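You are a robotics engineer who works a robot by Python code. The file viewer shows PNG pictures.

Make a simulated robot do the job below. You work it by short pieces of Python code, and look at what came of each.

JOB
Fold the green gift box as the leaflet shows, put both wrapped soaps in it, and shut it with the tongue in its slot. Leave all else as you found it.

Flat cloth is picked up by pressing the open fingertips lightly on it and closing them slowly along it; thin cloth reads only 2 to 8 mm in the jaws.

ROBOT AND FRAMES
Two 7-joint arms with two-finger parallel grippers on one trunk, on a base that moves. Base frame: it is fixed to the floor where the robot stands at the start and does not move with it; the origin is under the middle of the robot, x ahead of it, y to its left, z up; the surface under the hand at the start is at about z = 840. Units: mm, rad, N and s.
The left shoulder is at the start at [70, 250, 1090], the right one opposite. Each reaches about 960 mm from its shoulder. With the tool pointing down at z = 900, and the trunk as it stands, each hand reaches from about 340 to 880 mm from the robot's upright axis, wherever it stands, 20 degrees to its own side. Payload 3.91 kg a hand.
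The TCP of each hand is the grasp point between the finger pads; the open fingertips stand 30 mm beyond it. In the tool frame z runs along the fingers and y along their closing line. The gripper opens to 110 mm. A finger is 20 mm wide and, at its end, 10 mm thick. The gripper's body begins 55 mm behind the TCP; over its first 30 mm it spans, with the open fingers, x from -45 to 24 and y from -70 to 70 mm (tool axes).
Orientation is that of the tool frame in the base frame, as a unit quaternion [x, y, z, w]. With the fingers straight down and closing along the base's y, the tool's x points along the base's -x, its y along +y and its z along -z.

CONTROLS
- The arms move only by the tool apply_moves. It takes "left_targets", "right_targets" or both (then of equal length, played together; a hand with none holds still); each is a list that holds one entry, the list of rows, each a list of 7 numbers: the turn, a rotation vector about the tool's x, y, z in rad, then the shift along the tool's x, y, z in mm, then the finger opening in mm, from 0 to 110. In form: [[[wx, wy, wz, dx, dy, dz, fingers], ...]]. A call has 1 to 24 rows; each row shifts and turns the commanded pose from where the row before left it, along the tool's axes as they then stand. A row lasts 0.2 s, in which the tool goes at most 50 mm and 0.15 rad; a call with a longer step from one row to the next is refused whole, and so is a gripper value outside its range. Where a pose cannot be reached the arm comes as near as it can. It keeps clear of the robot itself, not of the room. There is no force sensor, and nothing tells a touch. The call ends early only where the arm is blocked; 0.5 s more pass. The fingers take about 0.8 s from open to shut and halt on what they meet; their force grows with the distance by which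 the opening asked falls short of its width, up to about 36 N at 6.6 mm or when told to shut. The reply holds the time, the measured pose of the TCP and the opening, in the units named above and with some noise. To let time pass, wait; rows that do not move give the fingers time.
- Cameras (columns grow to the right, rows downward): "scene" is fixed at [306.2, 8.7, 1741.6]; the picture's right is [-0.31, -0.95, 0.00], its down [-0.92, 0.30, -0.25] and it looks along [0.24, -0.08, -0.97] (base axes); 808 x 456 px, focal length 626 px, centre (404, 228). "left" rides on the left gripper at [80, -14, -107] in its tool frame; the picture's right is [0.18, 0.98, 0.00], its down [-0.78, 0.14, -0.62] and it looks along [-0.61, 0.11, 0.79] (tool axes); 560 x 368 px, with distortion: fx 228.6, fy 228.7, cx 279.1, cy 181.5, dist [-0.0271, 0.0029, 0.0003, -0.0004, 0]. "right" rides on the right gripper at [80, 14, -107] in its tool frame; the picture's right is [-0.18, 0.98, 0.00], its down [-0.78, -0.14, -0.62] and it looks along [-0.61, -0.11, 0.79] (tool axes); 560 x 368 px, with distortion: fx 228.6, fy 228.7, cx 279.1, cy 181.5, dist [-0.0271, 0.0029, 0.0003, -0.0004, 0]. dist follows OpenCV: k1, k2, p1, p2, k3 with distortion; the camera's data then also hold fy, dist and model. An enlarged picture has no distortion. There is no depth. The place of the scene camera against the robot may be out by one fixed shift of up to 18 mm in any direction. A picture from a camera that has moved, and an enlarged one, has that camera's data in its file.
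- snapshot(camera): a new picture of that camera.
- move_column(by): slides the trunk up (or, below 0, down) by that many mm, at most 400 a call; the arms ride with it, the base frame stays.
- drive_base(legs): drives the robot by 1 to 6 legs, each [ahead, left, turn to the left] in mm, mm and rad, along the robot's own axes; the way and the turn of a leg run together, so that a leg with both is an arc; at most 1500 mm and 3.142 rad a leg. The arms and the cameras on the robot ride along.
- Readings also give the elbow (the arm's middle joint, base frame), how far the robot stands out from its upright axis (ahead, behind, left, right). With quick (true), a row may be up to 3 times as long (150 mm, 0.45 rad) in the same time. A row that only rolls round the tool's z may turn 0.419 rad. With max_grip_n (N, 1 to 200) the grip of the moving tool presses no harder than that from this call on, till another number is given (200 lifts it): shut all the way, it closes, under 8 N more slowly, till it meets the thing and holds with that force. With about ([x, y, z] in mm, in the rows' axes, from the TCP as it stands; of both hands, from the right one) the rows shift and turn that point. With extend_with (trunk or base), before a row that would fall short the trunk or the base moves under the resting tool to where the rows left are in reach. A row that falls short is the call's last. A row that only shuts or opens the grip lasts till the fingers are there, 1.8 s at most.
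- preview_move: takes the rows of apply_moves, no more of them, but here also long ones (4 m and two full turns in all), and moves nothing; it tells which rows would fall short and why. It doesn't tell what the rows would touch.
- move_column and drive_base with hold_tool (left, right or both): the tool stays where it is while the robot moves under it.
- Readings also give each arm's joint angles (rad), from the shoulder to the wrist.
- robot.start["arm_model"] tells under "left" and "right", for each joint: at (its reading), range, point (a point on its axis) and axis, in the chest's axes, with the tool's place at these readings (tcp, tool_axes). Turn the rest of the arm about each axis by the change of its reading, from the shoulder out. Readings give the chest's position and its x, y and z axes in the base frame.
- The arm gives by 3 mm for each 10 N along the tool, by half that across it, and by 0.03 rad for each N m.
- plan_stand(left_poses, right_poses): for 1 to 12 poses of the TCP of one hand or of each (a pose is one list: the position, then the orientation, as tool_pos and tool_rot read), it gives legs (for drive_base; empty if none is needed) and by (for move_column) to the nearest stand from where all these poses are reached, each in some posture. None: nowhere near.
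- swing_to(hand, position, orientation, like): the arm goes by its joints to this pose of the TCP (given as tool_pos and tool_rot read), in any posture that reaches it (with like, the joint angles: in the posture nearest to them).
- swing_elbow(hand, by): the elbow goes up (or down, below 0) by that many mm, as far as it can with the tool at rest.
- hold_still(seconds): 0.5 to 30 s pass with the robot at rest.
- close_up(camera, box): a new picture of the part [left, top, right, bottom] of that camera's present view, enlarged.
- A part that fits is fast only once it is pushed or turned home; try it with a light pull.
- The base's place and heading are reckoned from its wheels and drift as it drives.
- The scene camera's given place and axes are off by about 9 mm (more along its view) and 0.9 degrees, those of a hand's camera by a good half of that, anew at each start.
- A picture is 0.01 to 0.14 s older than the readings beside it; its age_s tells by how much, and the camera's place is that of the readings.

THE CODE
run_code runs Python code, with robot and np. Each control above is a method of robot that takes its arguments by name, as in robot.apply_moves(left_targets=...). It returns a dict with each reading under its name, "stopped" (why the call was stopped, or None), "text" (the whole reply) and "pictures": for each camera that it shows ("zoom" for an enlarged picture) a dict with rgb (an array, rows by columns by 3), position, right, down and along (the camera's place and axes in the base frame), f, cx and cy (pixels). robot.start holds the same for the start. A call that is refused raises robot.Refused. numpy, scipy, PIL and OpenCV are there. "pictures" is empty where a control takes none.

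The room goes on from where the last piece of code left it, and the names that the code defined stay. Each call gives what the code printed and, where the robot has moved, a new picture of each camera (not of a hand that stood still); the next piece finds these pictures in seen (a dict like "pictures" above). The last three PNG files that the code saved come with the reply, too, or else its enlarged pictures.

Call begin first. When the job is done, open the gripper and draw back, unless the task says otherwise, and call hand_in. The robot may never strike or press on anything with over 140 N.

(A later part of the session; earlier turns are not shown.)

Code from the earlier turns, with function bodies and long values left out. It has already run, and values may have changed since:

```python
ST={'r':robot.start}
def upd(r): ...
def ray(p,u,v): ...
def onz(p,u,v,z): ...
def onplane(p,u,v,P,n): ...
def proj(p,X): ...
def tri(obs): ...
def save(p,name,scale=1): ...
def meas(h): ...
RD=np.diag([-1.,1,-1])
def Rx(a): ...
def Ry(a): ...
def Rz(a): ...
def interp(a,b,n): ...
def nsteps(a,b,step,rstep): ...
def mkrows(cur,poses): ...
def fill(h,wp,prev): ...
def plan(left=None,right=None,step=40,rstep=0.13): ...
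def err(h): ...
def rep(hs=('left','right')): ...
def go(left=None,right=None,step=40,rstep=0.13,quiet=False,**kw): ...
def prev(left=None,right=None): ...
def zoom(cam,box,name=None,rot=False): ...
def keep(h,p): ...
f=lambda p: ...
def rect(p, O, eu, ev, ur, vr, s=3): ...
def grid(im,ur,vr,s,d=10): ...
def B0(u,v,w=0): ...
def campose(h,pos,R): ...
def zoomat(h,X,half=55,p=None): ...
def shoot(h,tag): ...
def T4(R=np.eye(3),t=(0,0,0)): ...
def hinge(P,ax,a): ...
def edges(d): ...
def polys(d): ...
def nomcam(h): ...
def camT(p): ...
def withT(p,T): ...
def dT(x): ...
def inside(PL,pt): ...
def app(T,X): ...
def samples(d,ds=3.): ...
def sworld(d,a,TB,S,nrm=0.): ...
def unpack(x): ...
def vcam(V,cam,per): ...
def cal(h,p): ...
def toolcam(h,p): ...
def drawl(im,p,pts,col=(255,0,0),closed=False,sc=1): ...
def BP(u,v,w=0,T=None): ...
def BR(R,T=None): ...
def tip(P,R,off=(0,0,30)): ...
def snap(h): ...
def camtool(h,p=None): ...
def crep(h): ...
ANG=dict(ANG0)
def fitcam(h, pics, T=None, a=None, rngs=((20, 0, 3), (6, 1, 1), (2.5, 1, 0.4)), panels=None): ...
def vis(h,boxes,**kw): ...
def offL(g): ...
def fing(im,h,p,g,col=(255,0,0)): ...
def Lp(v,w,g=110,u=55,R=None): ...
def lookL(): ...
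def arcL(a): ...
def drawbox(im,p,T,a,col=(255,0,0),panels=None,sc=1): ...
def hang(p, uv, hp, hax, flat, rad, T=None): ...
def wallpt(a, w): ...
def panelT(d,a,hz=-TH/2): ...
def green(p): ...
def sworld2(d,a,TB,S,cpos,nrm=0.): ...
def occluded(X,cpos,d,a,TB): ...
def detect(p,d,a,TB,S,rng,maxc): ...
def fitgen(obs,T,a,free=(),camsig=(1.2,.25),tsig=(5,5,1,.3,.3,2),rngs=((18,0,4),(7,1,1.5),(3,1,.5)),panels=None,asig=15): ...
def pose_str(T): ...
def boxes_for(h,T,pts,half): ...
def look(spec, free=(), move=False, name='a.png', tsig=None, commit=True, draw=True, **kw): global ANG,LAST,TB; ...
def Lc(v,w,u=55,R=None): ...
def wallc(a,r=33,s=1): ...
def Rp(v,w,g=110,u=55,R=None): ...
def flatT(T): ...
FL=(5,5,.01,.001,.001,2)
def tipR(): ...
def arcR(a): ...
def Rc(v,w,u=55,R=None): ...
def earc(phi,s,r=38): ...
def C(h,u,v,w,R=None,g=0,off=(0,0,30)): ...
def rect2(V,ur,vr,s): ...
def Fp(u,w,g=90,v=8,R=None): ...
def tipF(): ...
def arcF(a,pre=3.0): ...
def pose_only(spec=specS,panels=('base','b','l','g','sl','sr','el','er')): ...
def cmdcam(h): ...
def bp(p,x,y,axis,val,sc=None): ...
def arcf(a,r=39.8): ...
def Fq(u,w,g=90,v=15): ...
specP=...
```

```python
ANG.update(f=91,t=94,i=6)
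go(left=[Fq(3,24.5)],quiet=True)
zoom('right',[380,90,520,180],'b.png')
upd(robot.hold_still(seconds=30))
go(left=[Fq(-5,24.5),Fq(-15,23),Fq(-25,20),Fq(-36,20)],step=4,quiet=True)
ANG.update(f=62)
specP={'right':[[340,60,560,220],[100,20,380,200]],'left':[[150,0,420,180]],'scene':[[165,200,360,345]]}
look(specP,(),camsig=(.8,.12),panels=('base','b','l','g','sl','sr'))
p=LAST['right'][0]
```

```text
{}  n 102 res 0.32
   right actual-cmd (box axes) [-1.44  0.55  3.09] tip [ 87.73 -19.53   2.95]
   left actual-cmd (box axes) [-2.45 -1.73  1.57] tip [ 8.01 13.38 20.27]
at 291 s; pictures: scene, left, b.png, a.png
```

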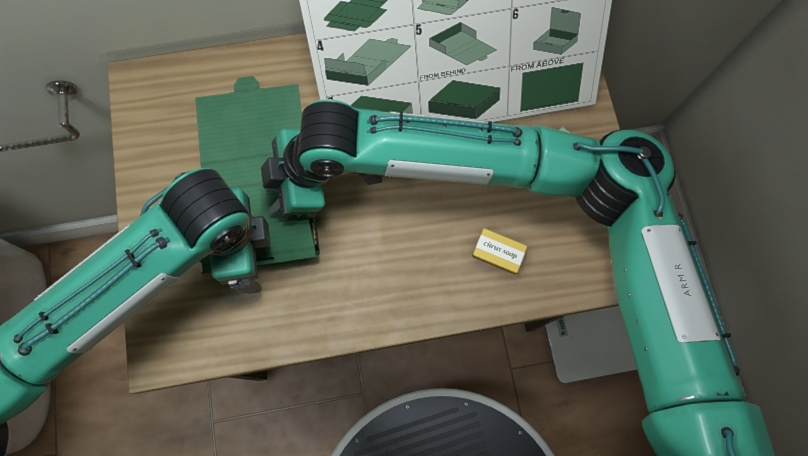

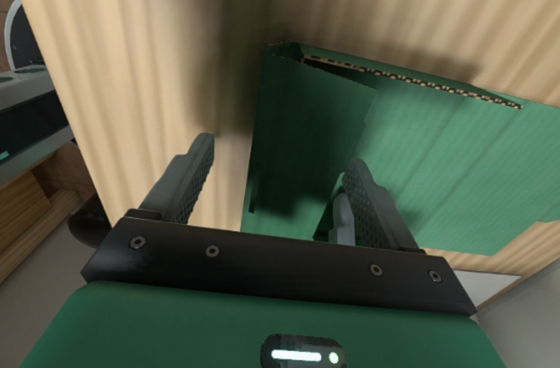

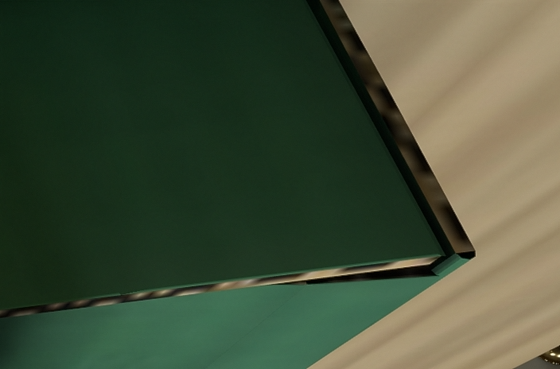

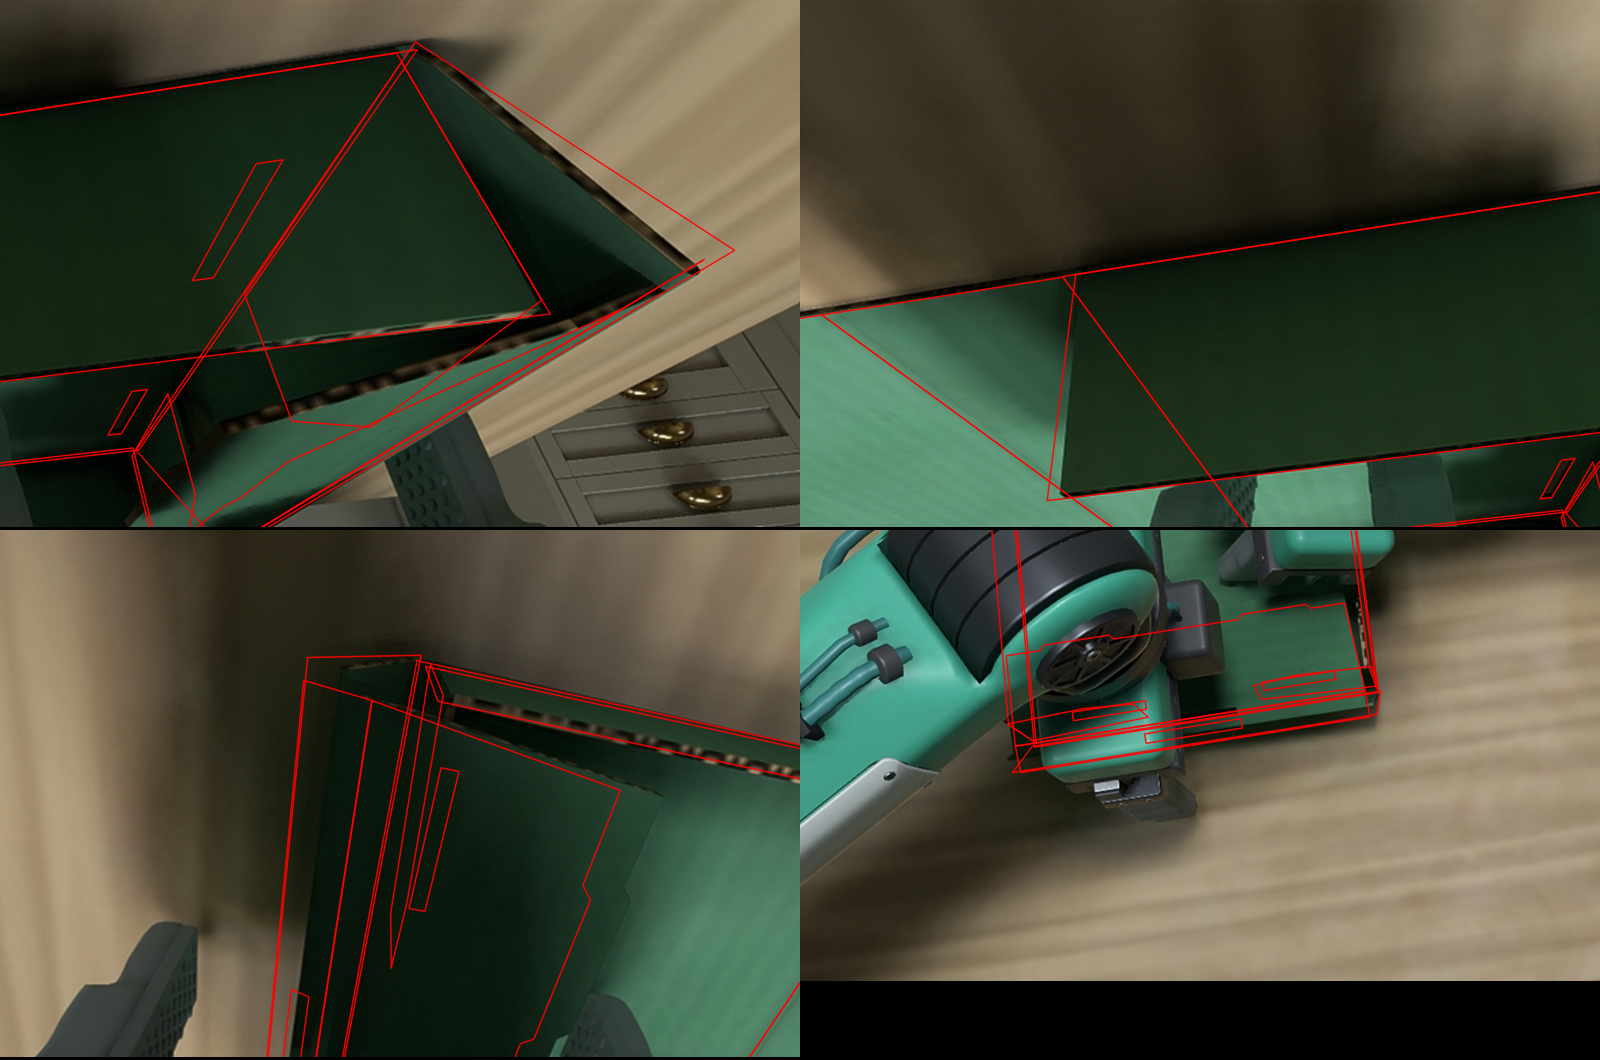

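```python
ANG.update(f=70)
pose_only({'scene':[[165,70,360,215],[180,65,320,145]]},panels=('l','g','b'))
go(left=[Fq(-33,65)],step=15,quiet=True)
go(left=[Fq(-19,65,56)]*4,step=15,quiet=True)
specP={'right':[[340,60,560,220],[100,20,380,200]],'left':[[150,0,420,180],[300,0,560,180]],'scene':[[165,200,360,345]]}
look(specP,('f','sr','sl'),camsig=(.8,.12),asig=2,rngs=((8,0,2),(4,1,1),(3,1,.6)));tipF()
```

```text
{} pos [529.16 145.2  842.28] yaw -8.76 pitch -0.00 roll 0.00 n 211 res 0.16
{'f': 69.8, 'sr': 89.1, 'sl': 88.9}  n 258 res 0.25
   right actual-cmd (box axes) [-0.91  0.17  3.49] tip [ 88.29 -20.14   3.28]
   left actual-cmd (box axes) [-2.11 -1.61  1.87] tip [ 8.24 13.72 65.57]
   pad [-19.76  13.5   65.61] other [36.24 13.93 65.53]
at 293 s; pictures: scene, left, a.png
```

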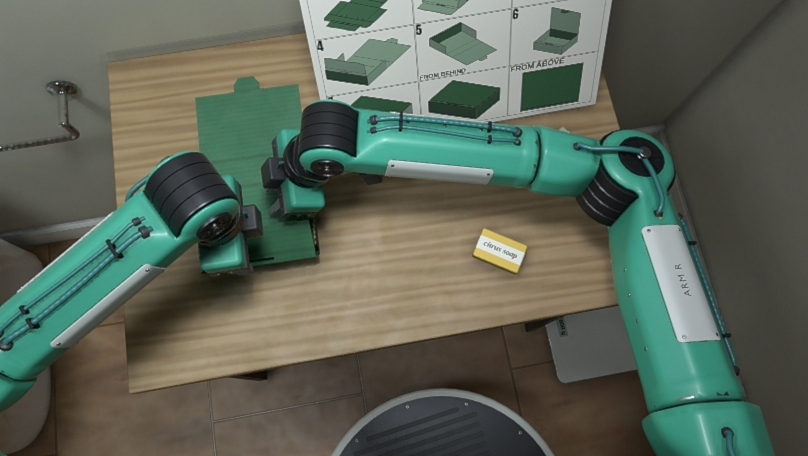

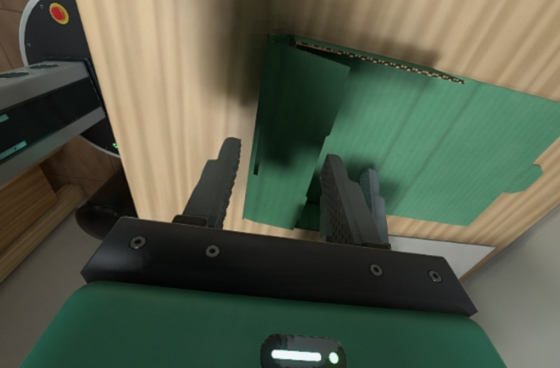

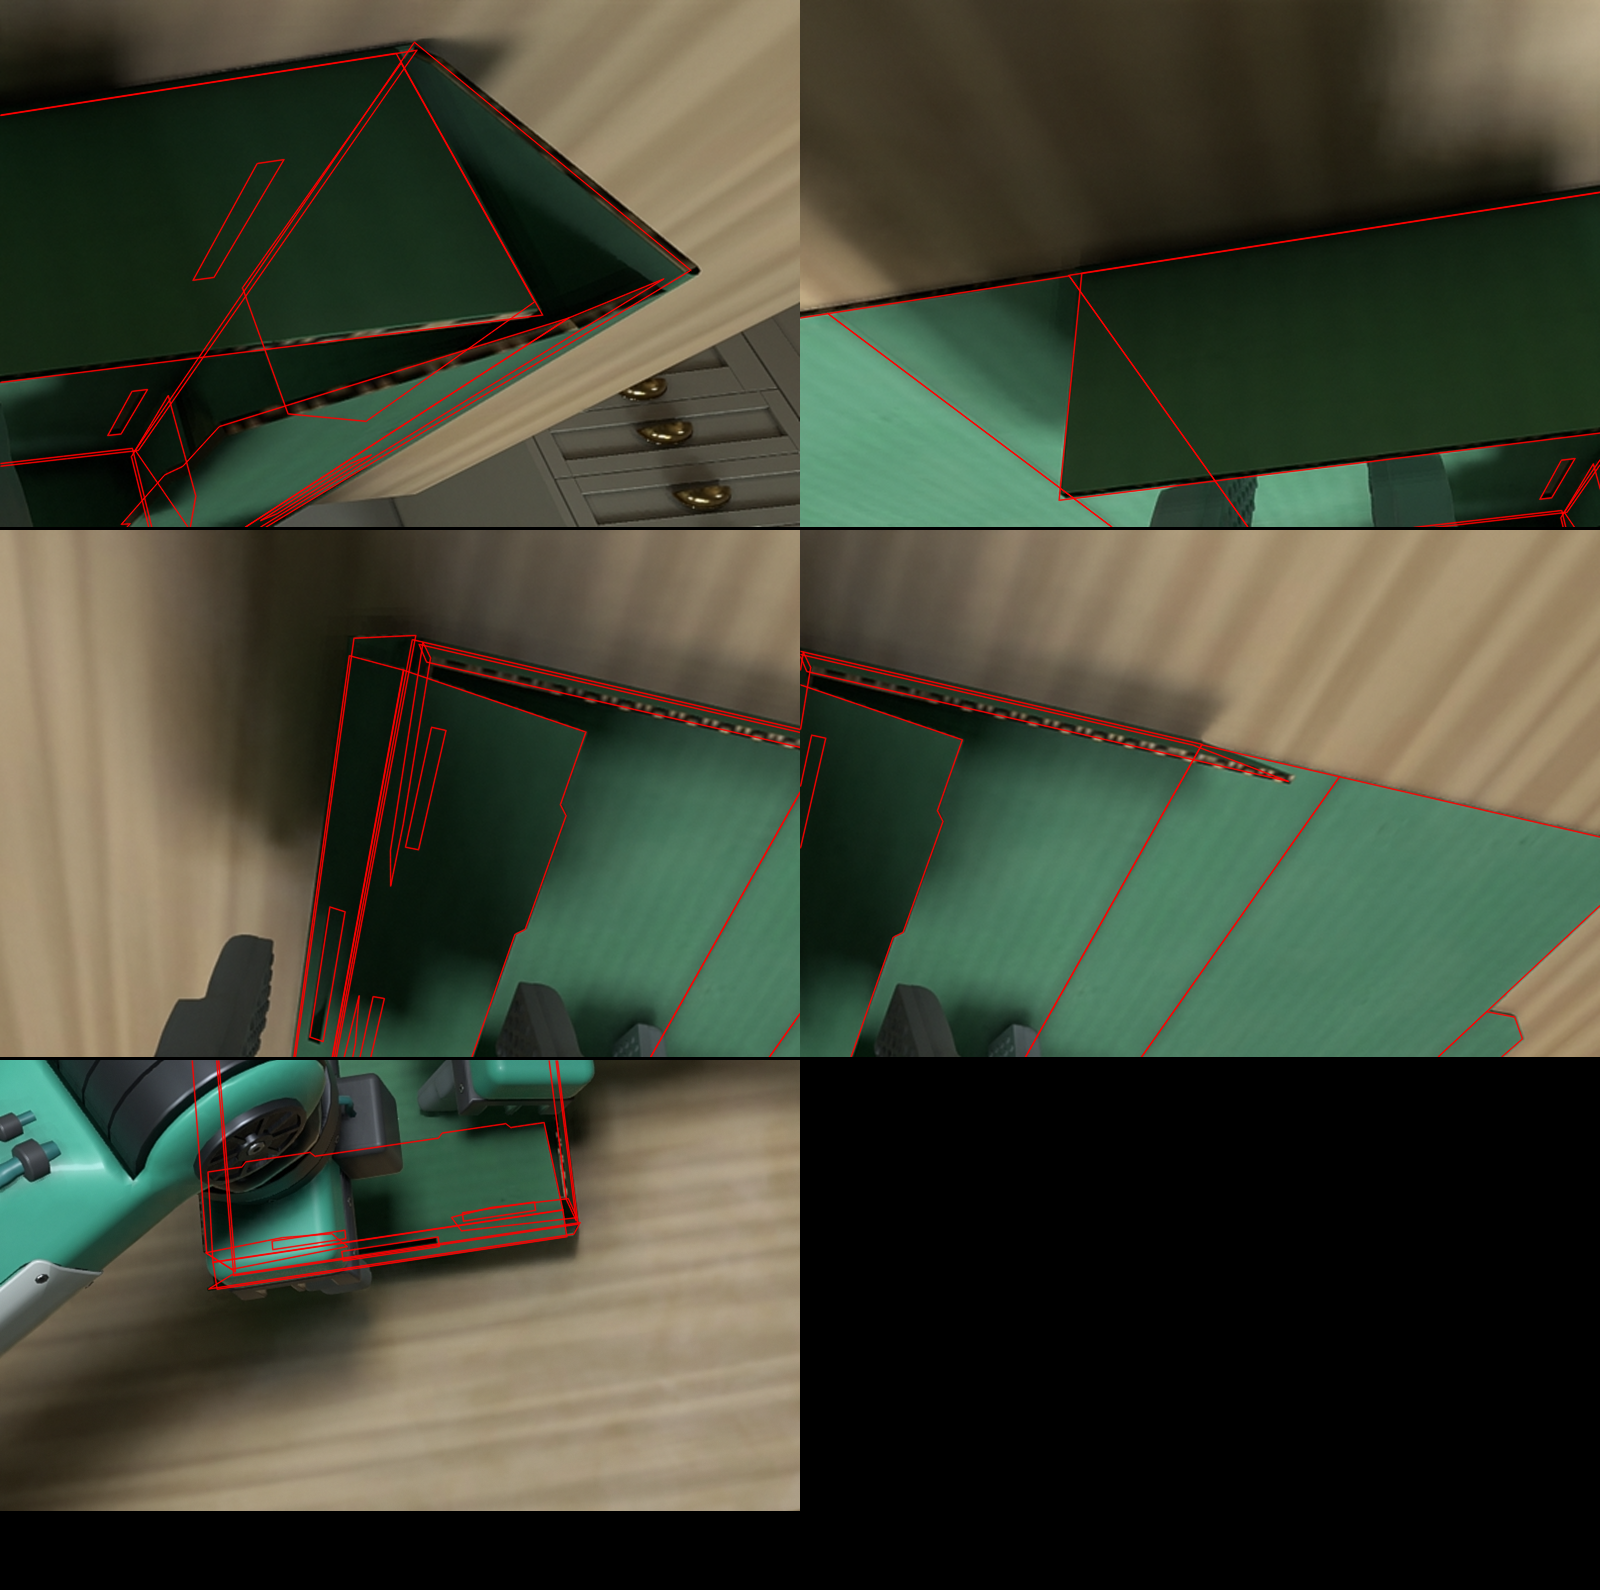

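```python
RF=BR(Rz(-90)@RD)
def Fq(u,w,g=90,v=15): return Fp(u+1.7,w-1.7,g,v)
go(left=[Fq(-21,56,48)]*3,step=10,quiet=True)
go(left=[Fq(-21,46,48),Fq(-17,37,48),Fq(-10,34,48),Fq(-3,31,48)],step=2.5,quiet=True)
ANG.update(f=88,t=97,i=12)
def show(spec,name='a.png',draw=True):
    look(spec,(),camsig=(.6,.1),panels=('l','g','b','sl','sr'),rngs=((5,0,1.5),(3,1,.6)),name=name,draw=draw)
specP={'right':[[340,60,560,220],[230,110,450,250]],'left':[[150,0,420,180],[300,0,560,180]],'scene':[[165,200,360,345]]}
show(specP);tipF()
```

```text
{}  n 148 res 0.35
   right actual-cmd (box axes) [-0.21 -1.07  4.71] tip [ 89.01 -21.39   4.49]
   left actual-cmd (box axes) [-2.85 -0.01  1.51] tip [19.78 14.84 30.81]
   pad [-4.22 14.97 30.86] other [43.78 14.7  30.76]
at 298 s; pictures: scene, left, a.png
```

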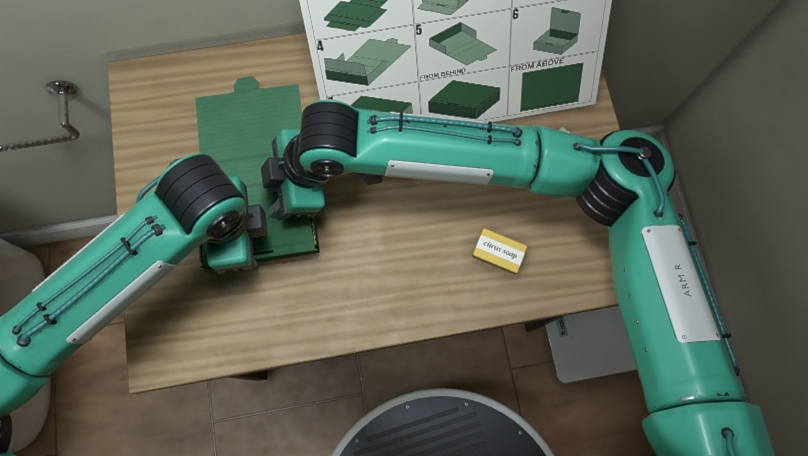

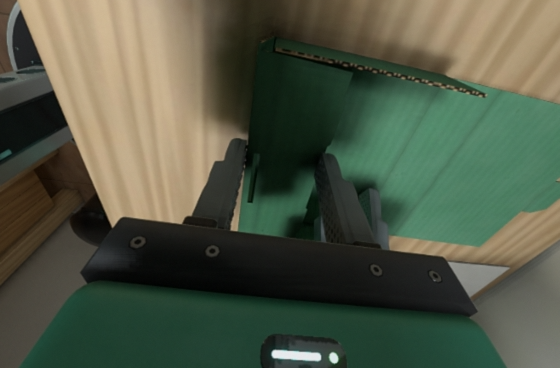

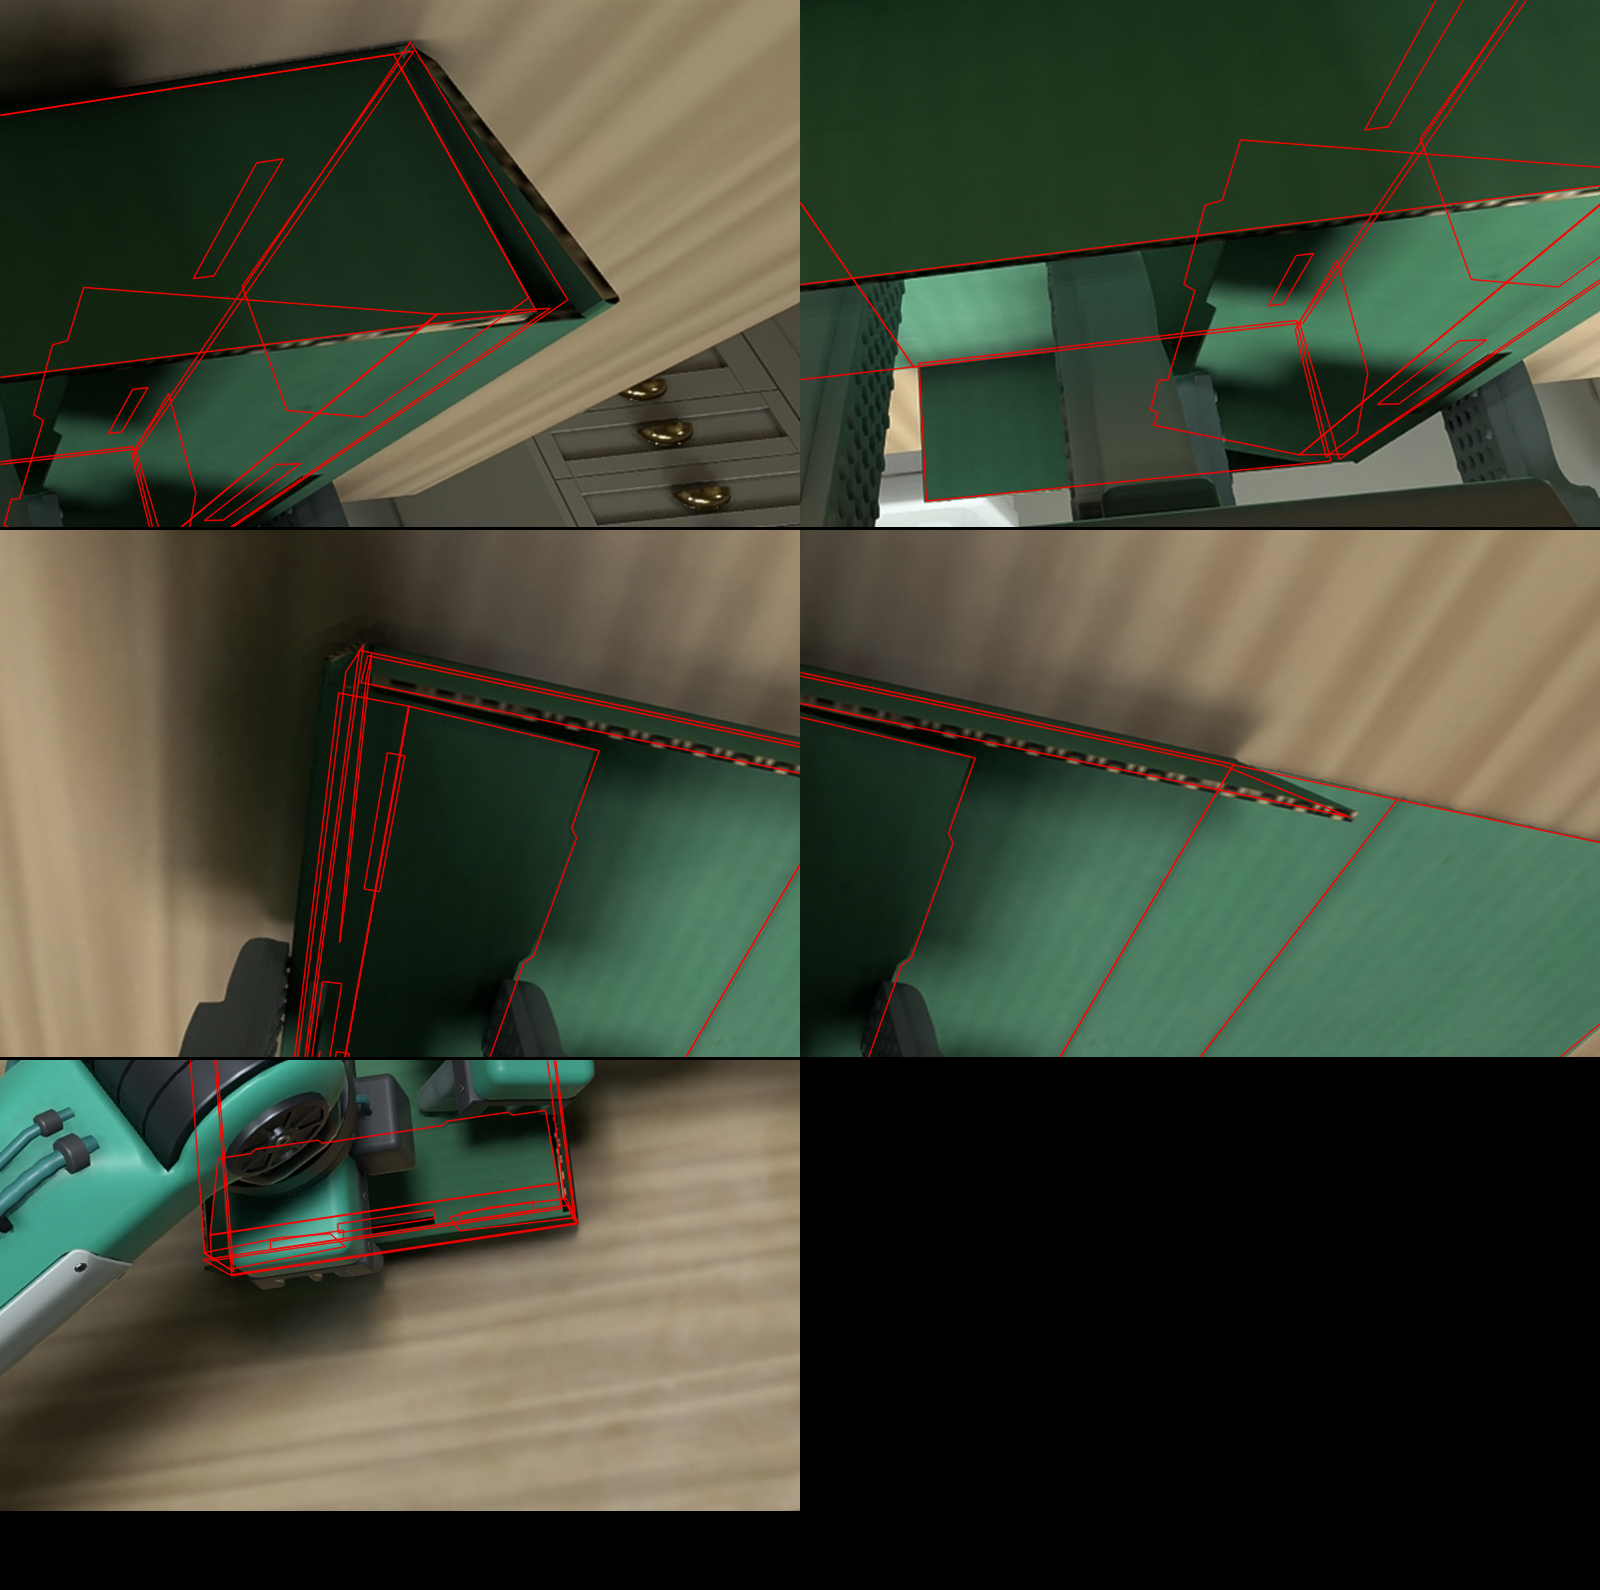

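```python
def Fq(u,w,g=90,v=15): return Fp(u+2.6,w-1.6,g,v)
wp=[]
for g,w in ((44,28.5),(40,24),(36,20),(32,17)): wp+=[Fq(-1.5,w,g)]*2
go(left=wp,step=10,quiet=True)
ANG.update(f=88,t=98,i=45)
show(specP);tipF(); print(ST['r']['left_opening'])
```

```text
{}  n 76 res 0.16
   right actual-cmd (box axes) [-0.29 -1.13  4.68] tip [ 88.91 -21.44   4.48]
   left actual-cmd (box axes) [-1.71 -0.77  1.26] tip [15.35 14.42 16.66]
   pad [-0.65 14.42 16.68] other [31.35 14.42 16.64]
32.3
at 299 s; pictures: scene, left, a.png
```

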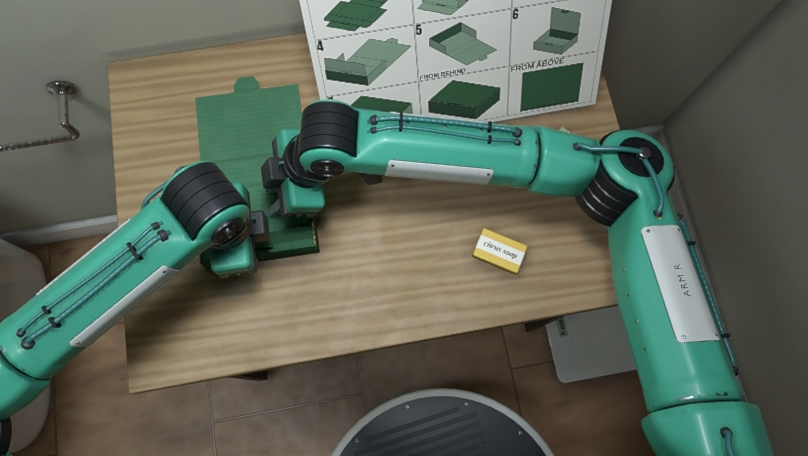

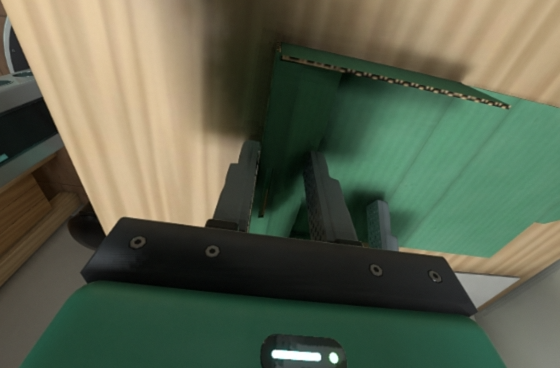

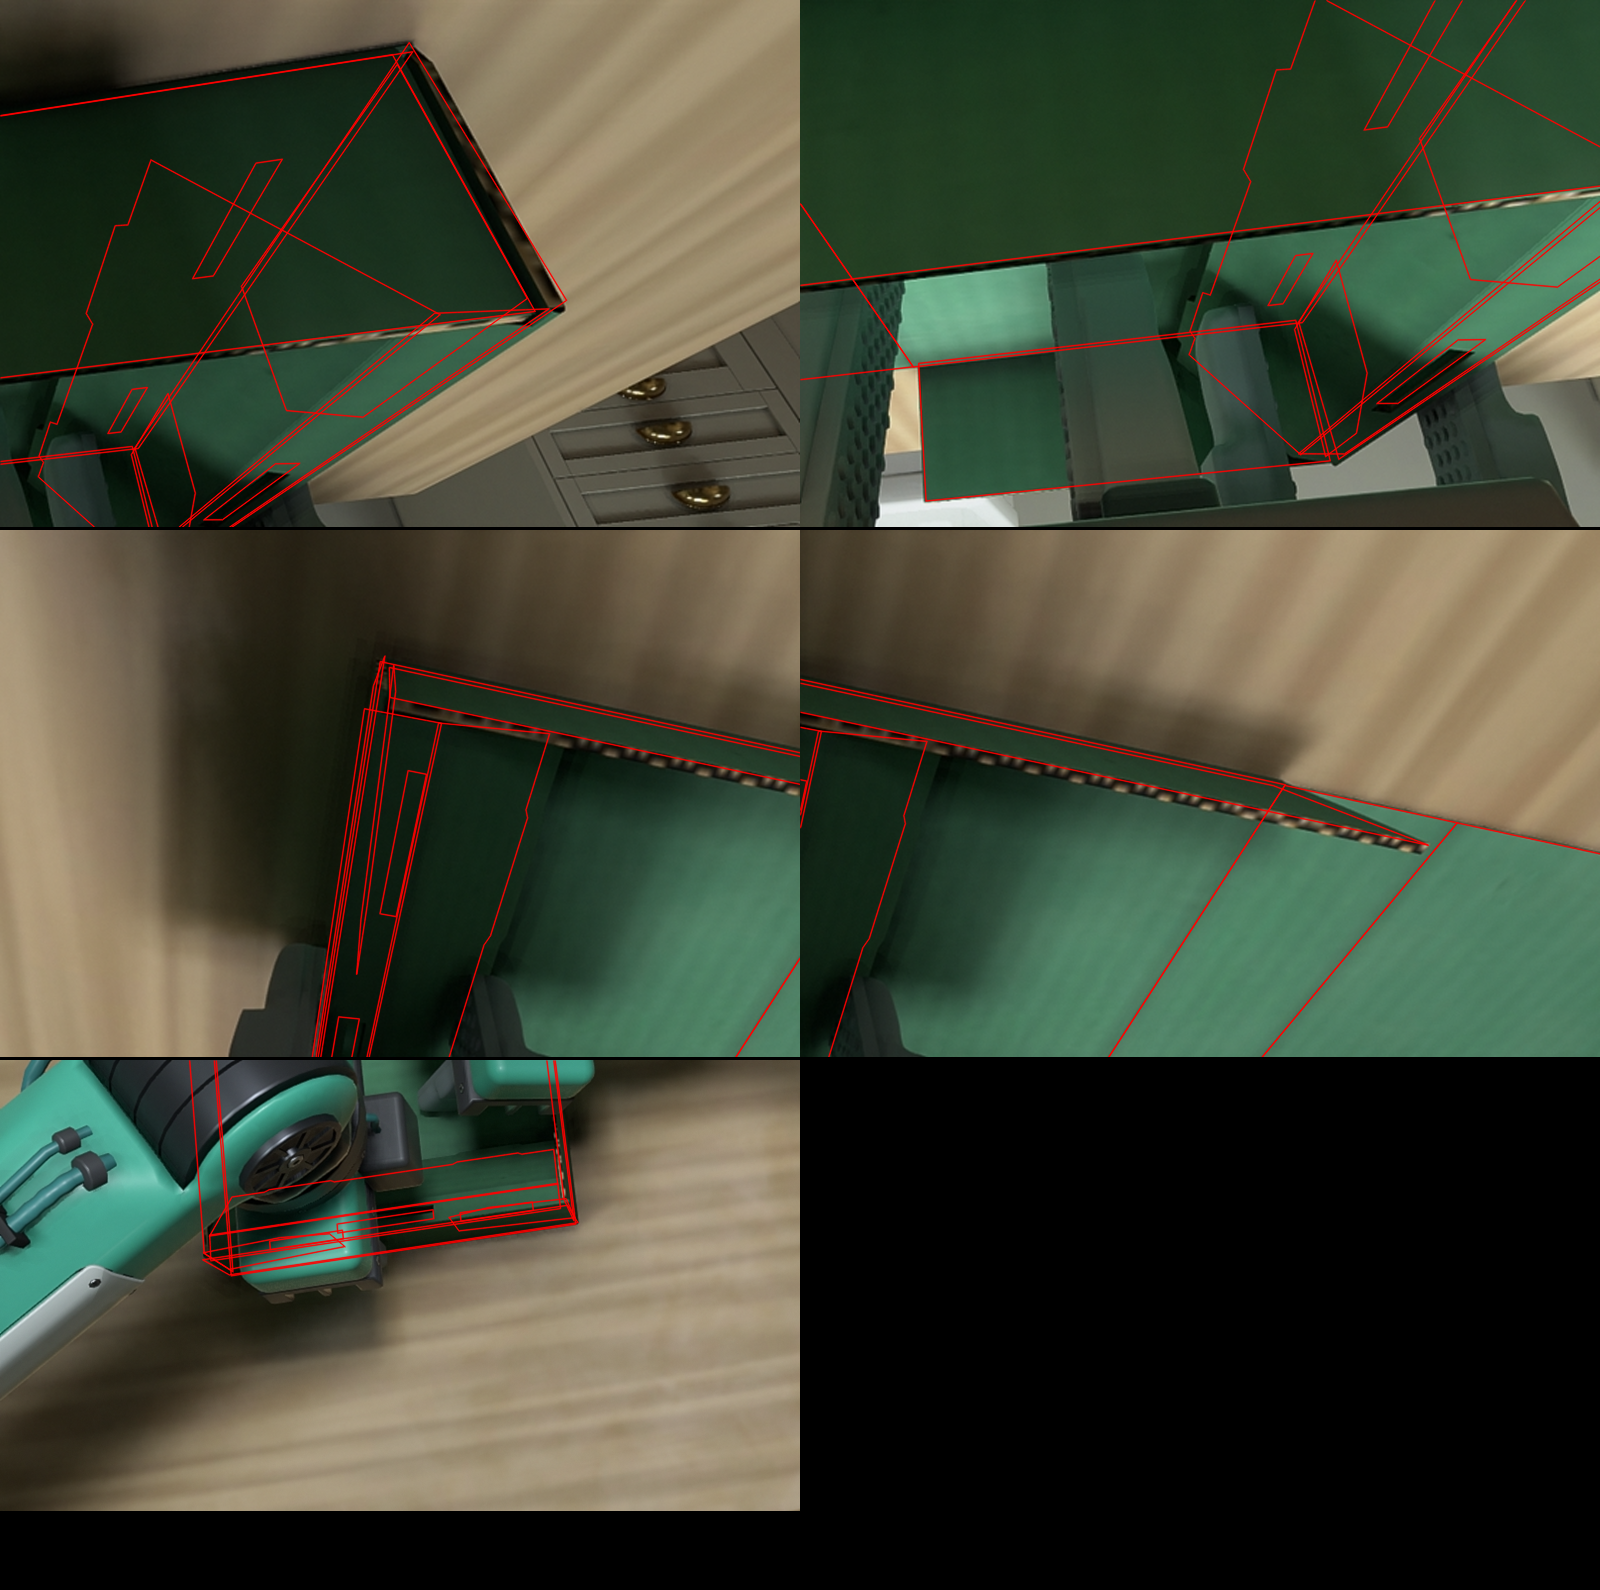

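```python
wp=[]
for g,w in ((28,14.5),(24,13.5),(20,14)): wp+=[Fq(-2.0,w,g)]*3
go(left=wp,step=10,quiet=True,max_grip_n=15)
ANG.update(f=89,t=87,i=80)
specP={'right':[[380,60,560,180],[290,130,420,215]],'left':[[220,20,360,112],[300,0,560,180]],'scene':[[255,210,345,270]]}
show(specP);tipF(); print(ST['r']['left_opening'])
```

```text
{}  n 57 res 0.57
   right actual-cmd (box axes) [-0.2  -1.04  5.74] tip [ 88.96 -21.39   5.51]
   left actual-cmd (box axes) [1.51 0.39 3.01] tip [12.44 15.63 15.41]
   pad [ 2.44 15.65 15.3 ] other [22.44 15.61 15.52]
24.2
at 301 s; pictures: scene, left, a.png
```

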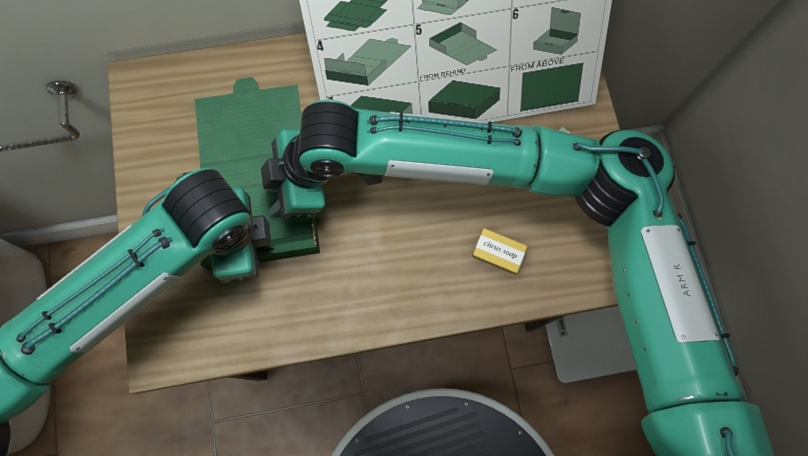

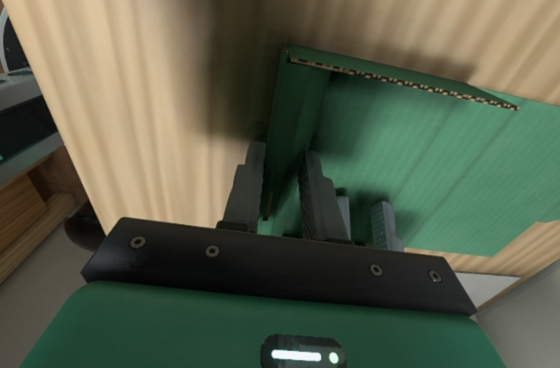

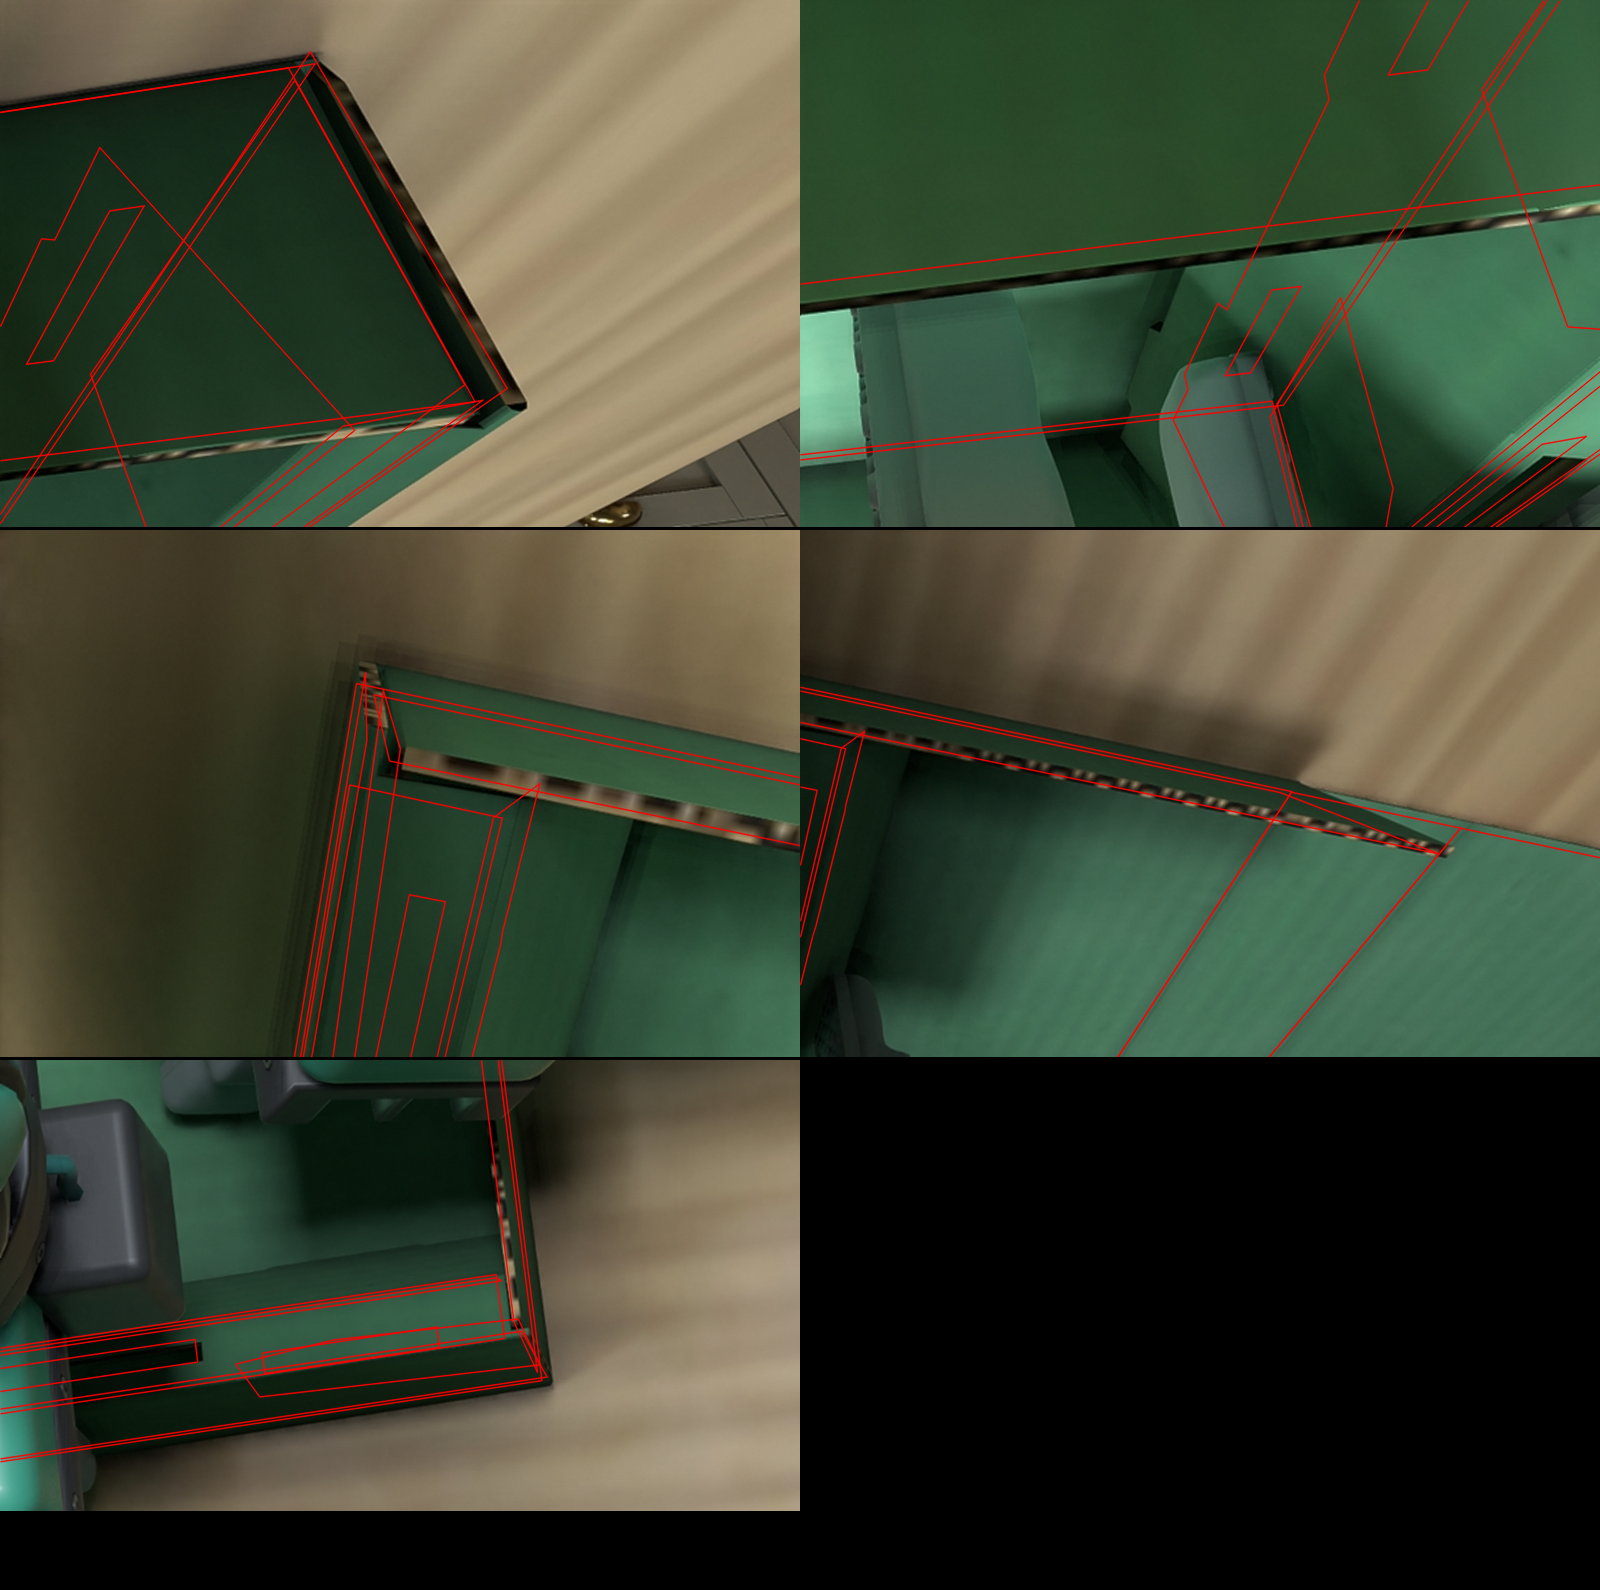

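```python
go(left=[Fq(-2.5,14,29)]*4,step=10,quiet=True)
pose_only({'scene':[[165,70,360,215],[180,65,320,145]]},panels=('l','g','b'))
ANG.update(f=88,t=102,i=50)
show(specP);tipF(); print(ST['r']['left_opening'])
```

```text
{} pos [527.53 144.99 842.28] yaw -8.39 pitch -0.00 roll 0.00 n 210 res 0.16
{}  n 33 res 0.14
   right actual-cmd (box axes) [-0.26 -1.09  5.68] tip [ 90.35 -21.6    5.44]
   left actual-cmd (box axes) [-0.36 -0.71  2.29] tip [16.05 14.8  14.69]
   pad [ 1.55 14.96 14.63] other [30.55 14.65 14.76]
29.2
at 302 s; pictures: scene, left, a.png
```

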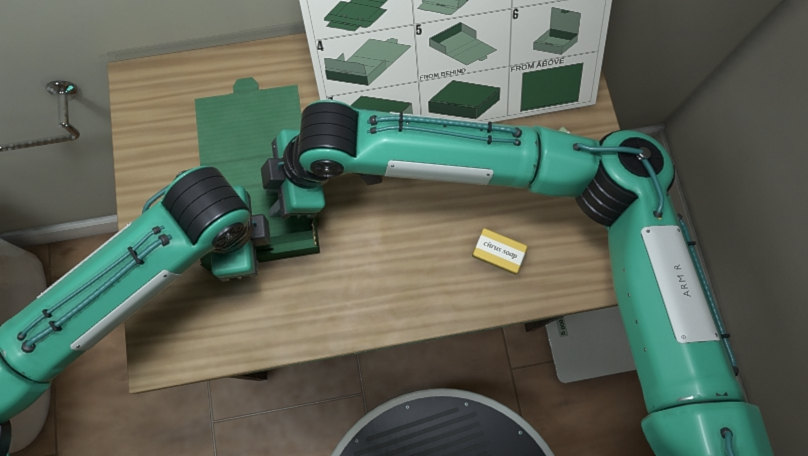

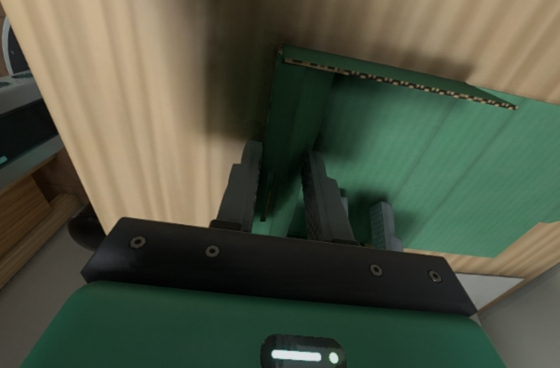

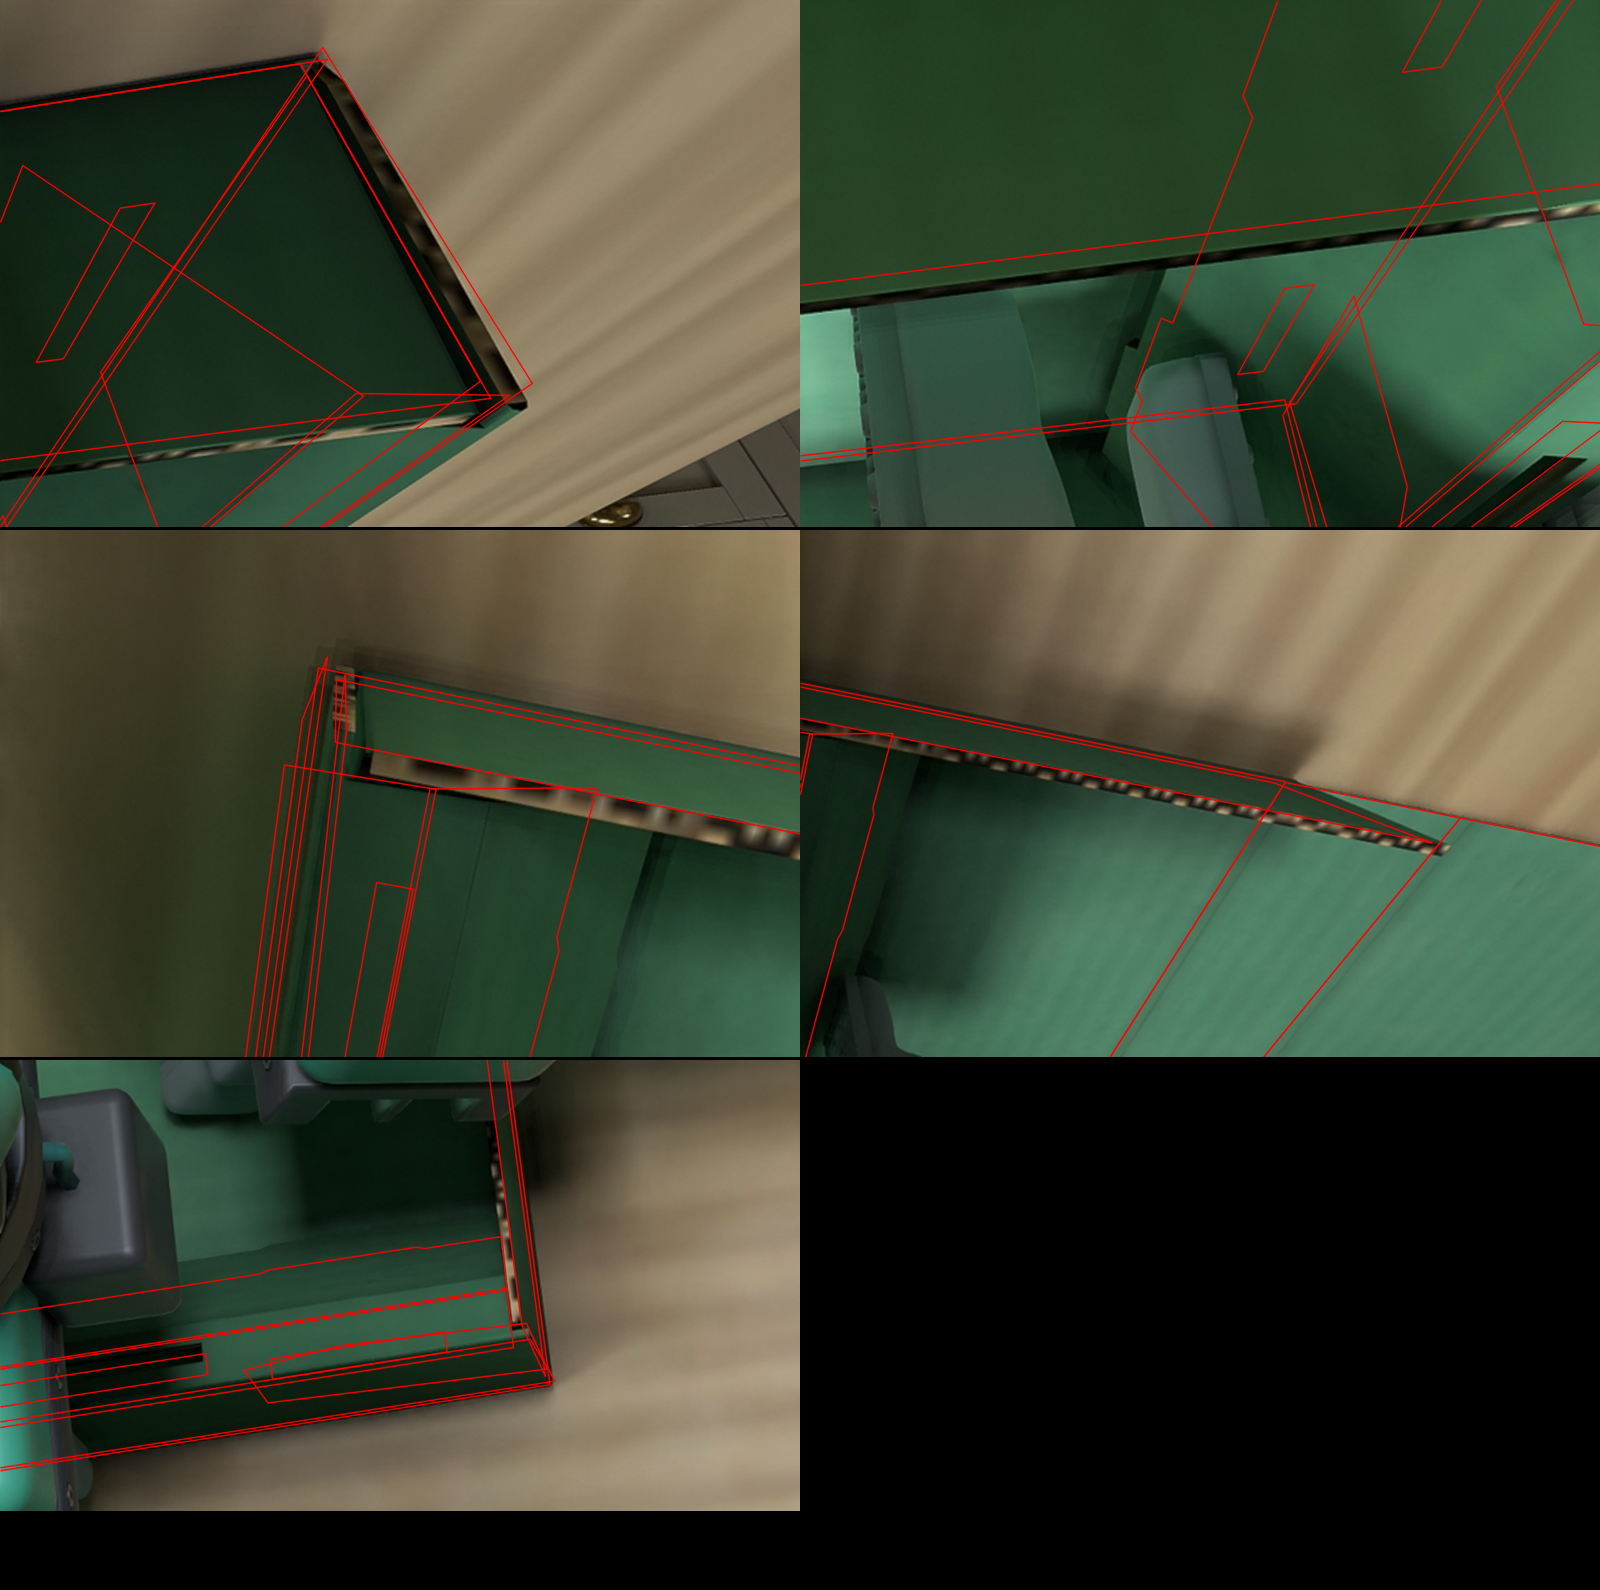

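```python
RF=BR(Rz(-90)@RD)
def Fq(u,w,g=90,v=15): return Fp(u+1.7,w-1.8,g,v)
go(left=[Fq(-3,11,33)]*3,step=10,quiet=True)
wp=[]
for g,w in ((30,11),(27,12.5),(24,15),(21,17),(18,18)): wp+=[Fq(-3,w,g)]*2
go(left=wp+[wp[-1]],step=10,quiet=True)
pose_only({'scene':[[165,70,360,215],[180,65,320,145]]},panels=('l','g','b'))
ANG.update(f=87,t=88,i=84,sr=91,sl=91)
show(specP);tipF(); print(ST['r']['left_opening'])
```

```text
{} pos [526.05 144.56 842.28] yaw -7.88 pitch -0.00 roll 0.00 n 215 res 0.16
{}  n 15 res 0.45
   right actual-cmd (box axes) [-2.6  -2.57  5.62] tip [ 89.1  -23.2    5.41]
   left actual-cmd (box axes) [-0.77  0.74  0.81] tip [ 8.93 16.41 17.01]
   pad [-0.07 16.49 16.88] other [17.92 16.33 17.15]
20.1
at 305 s; pictures: scene, left, a.png
```

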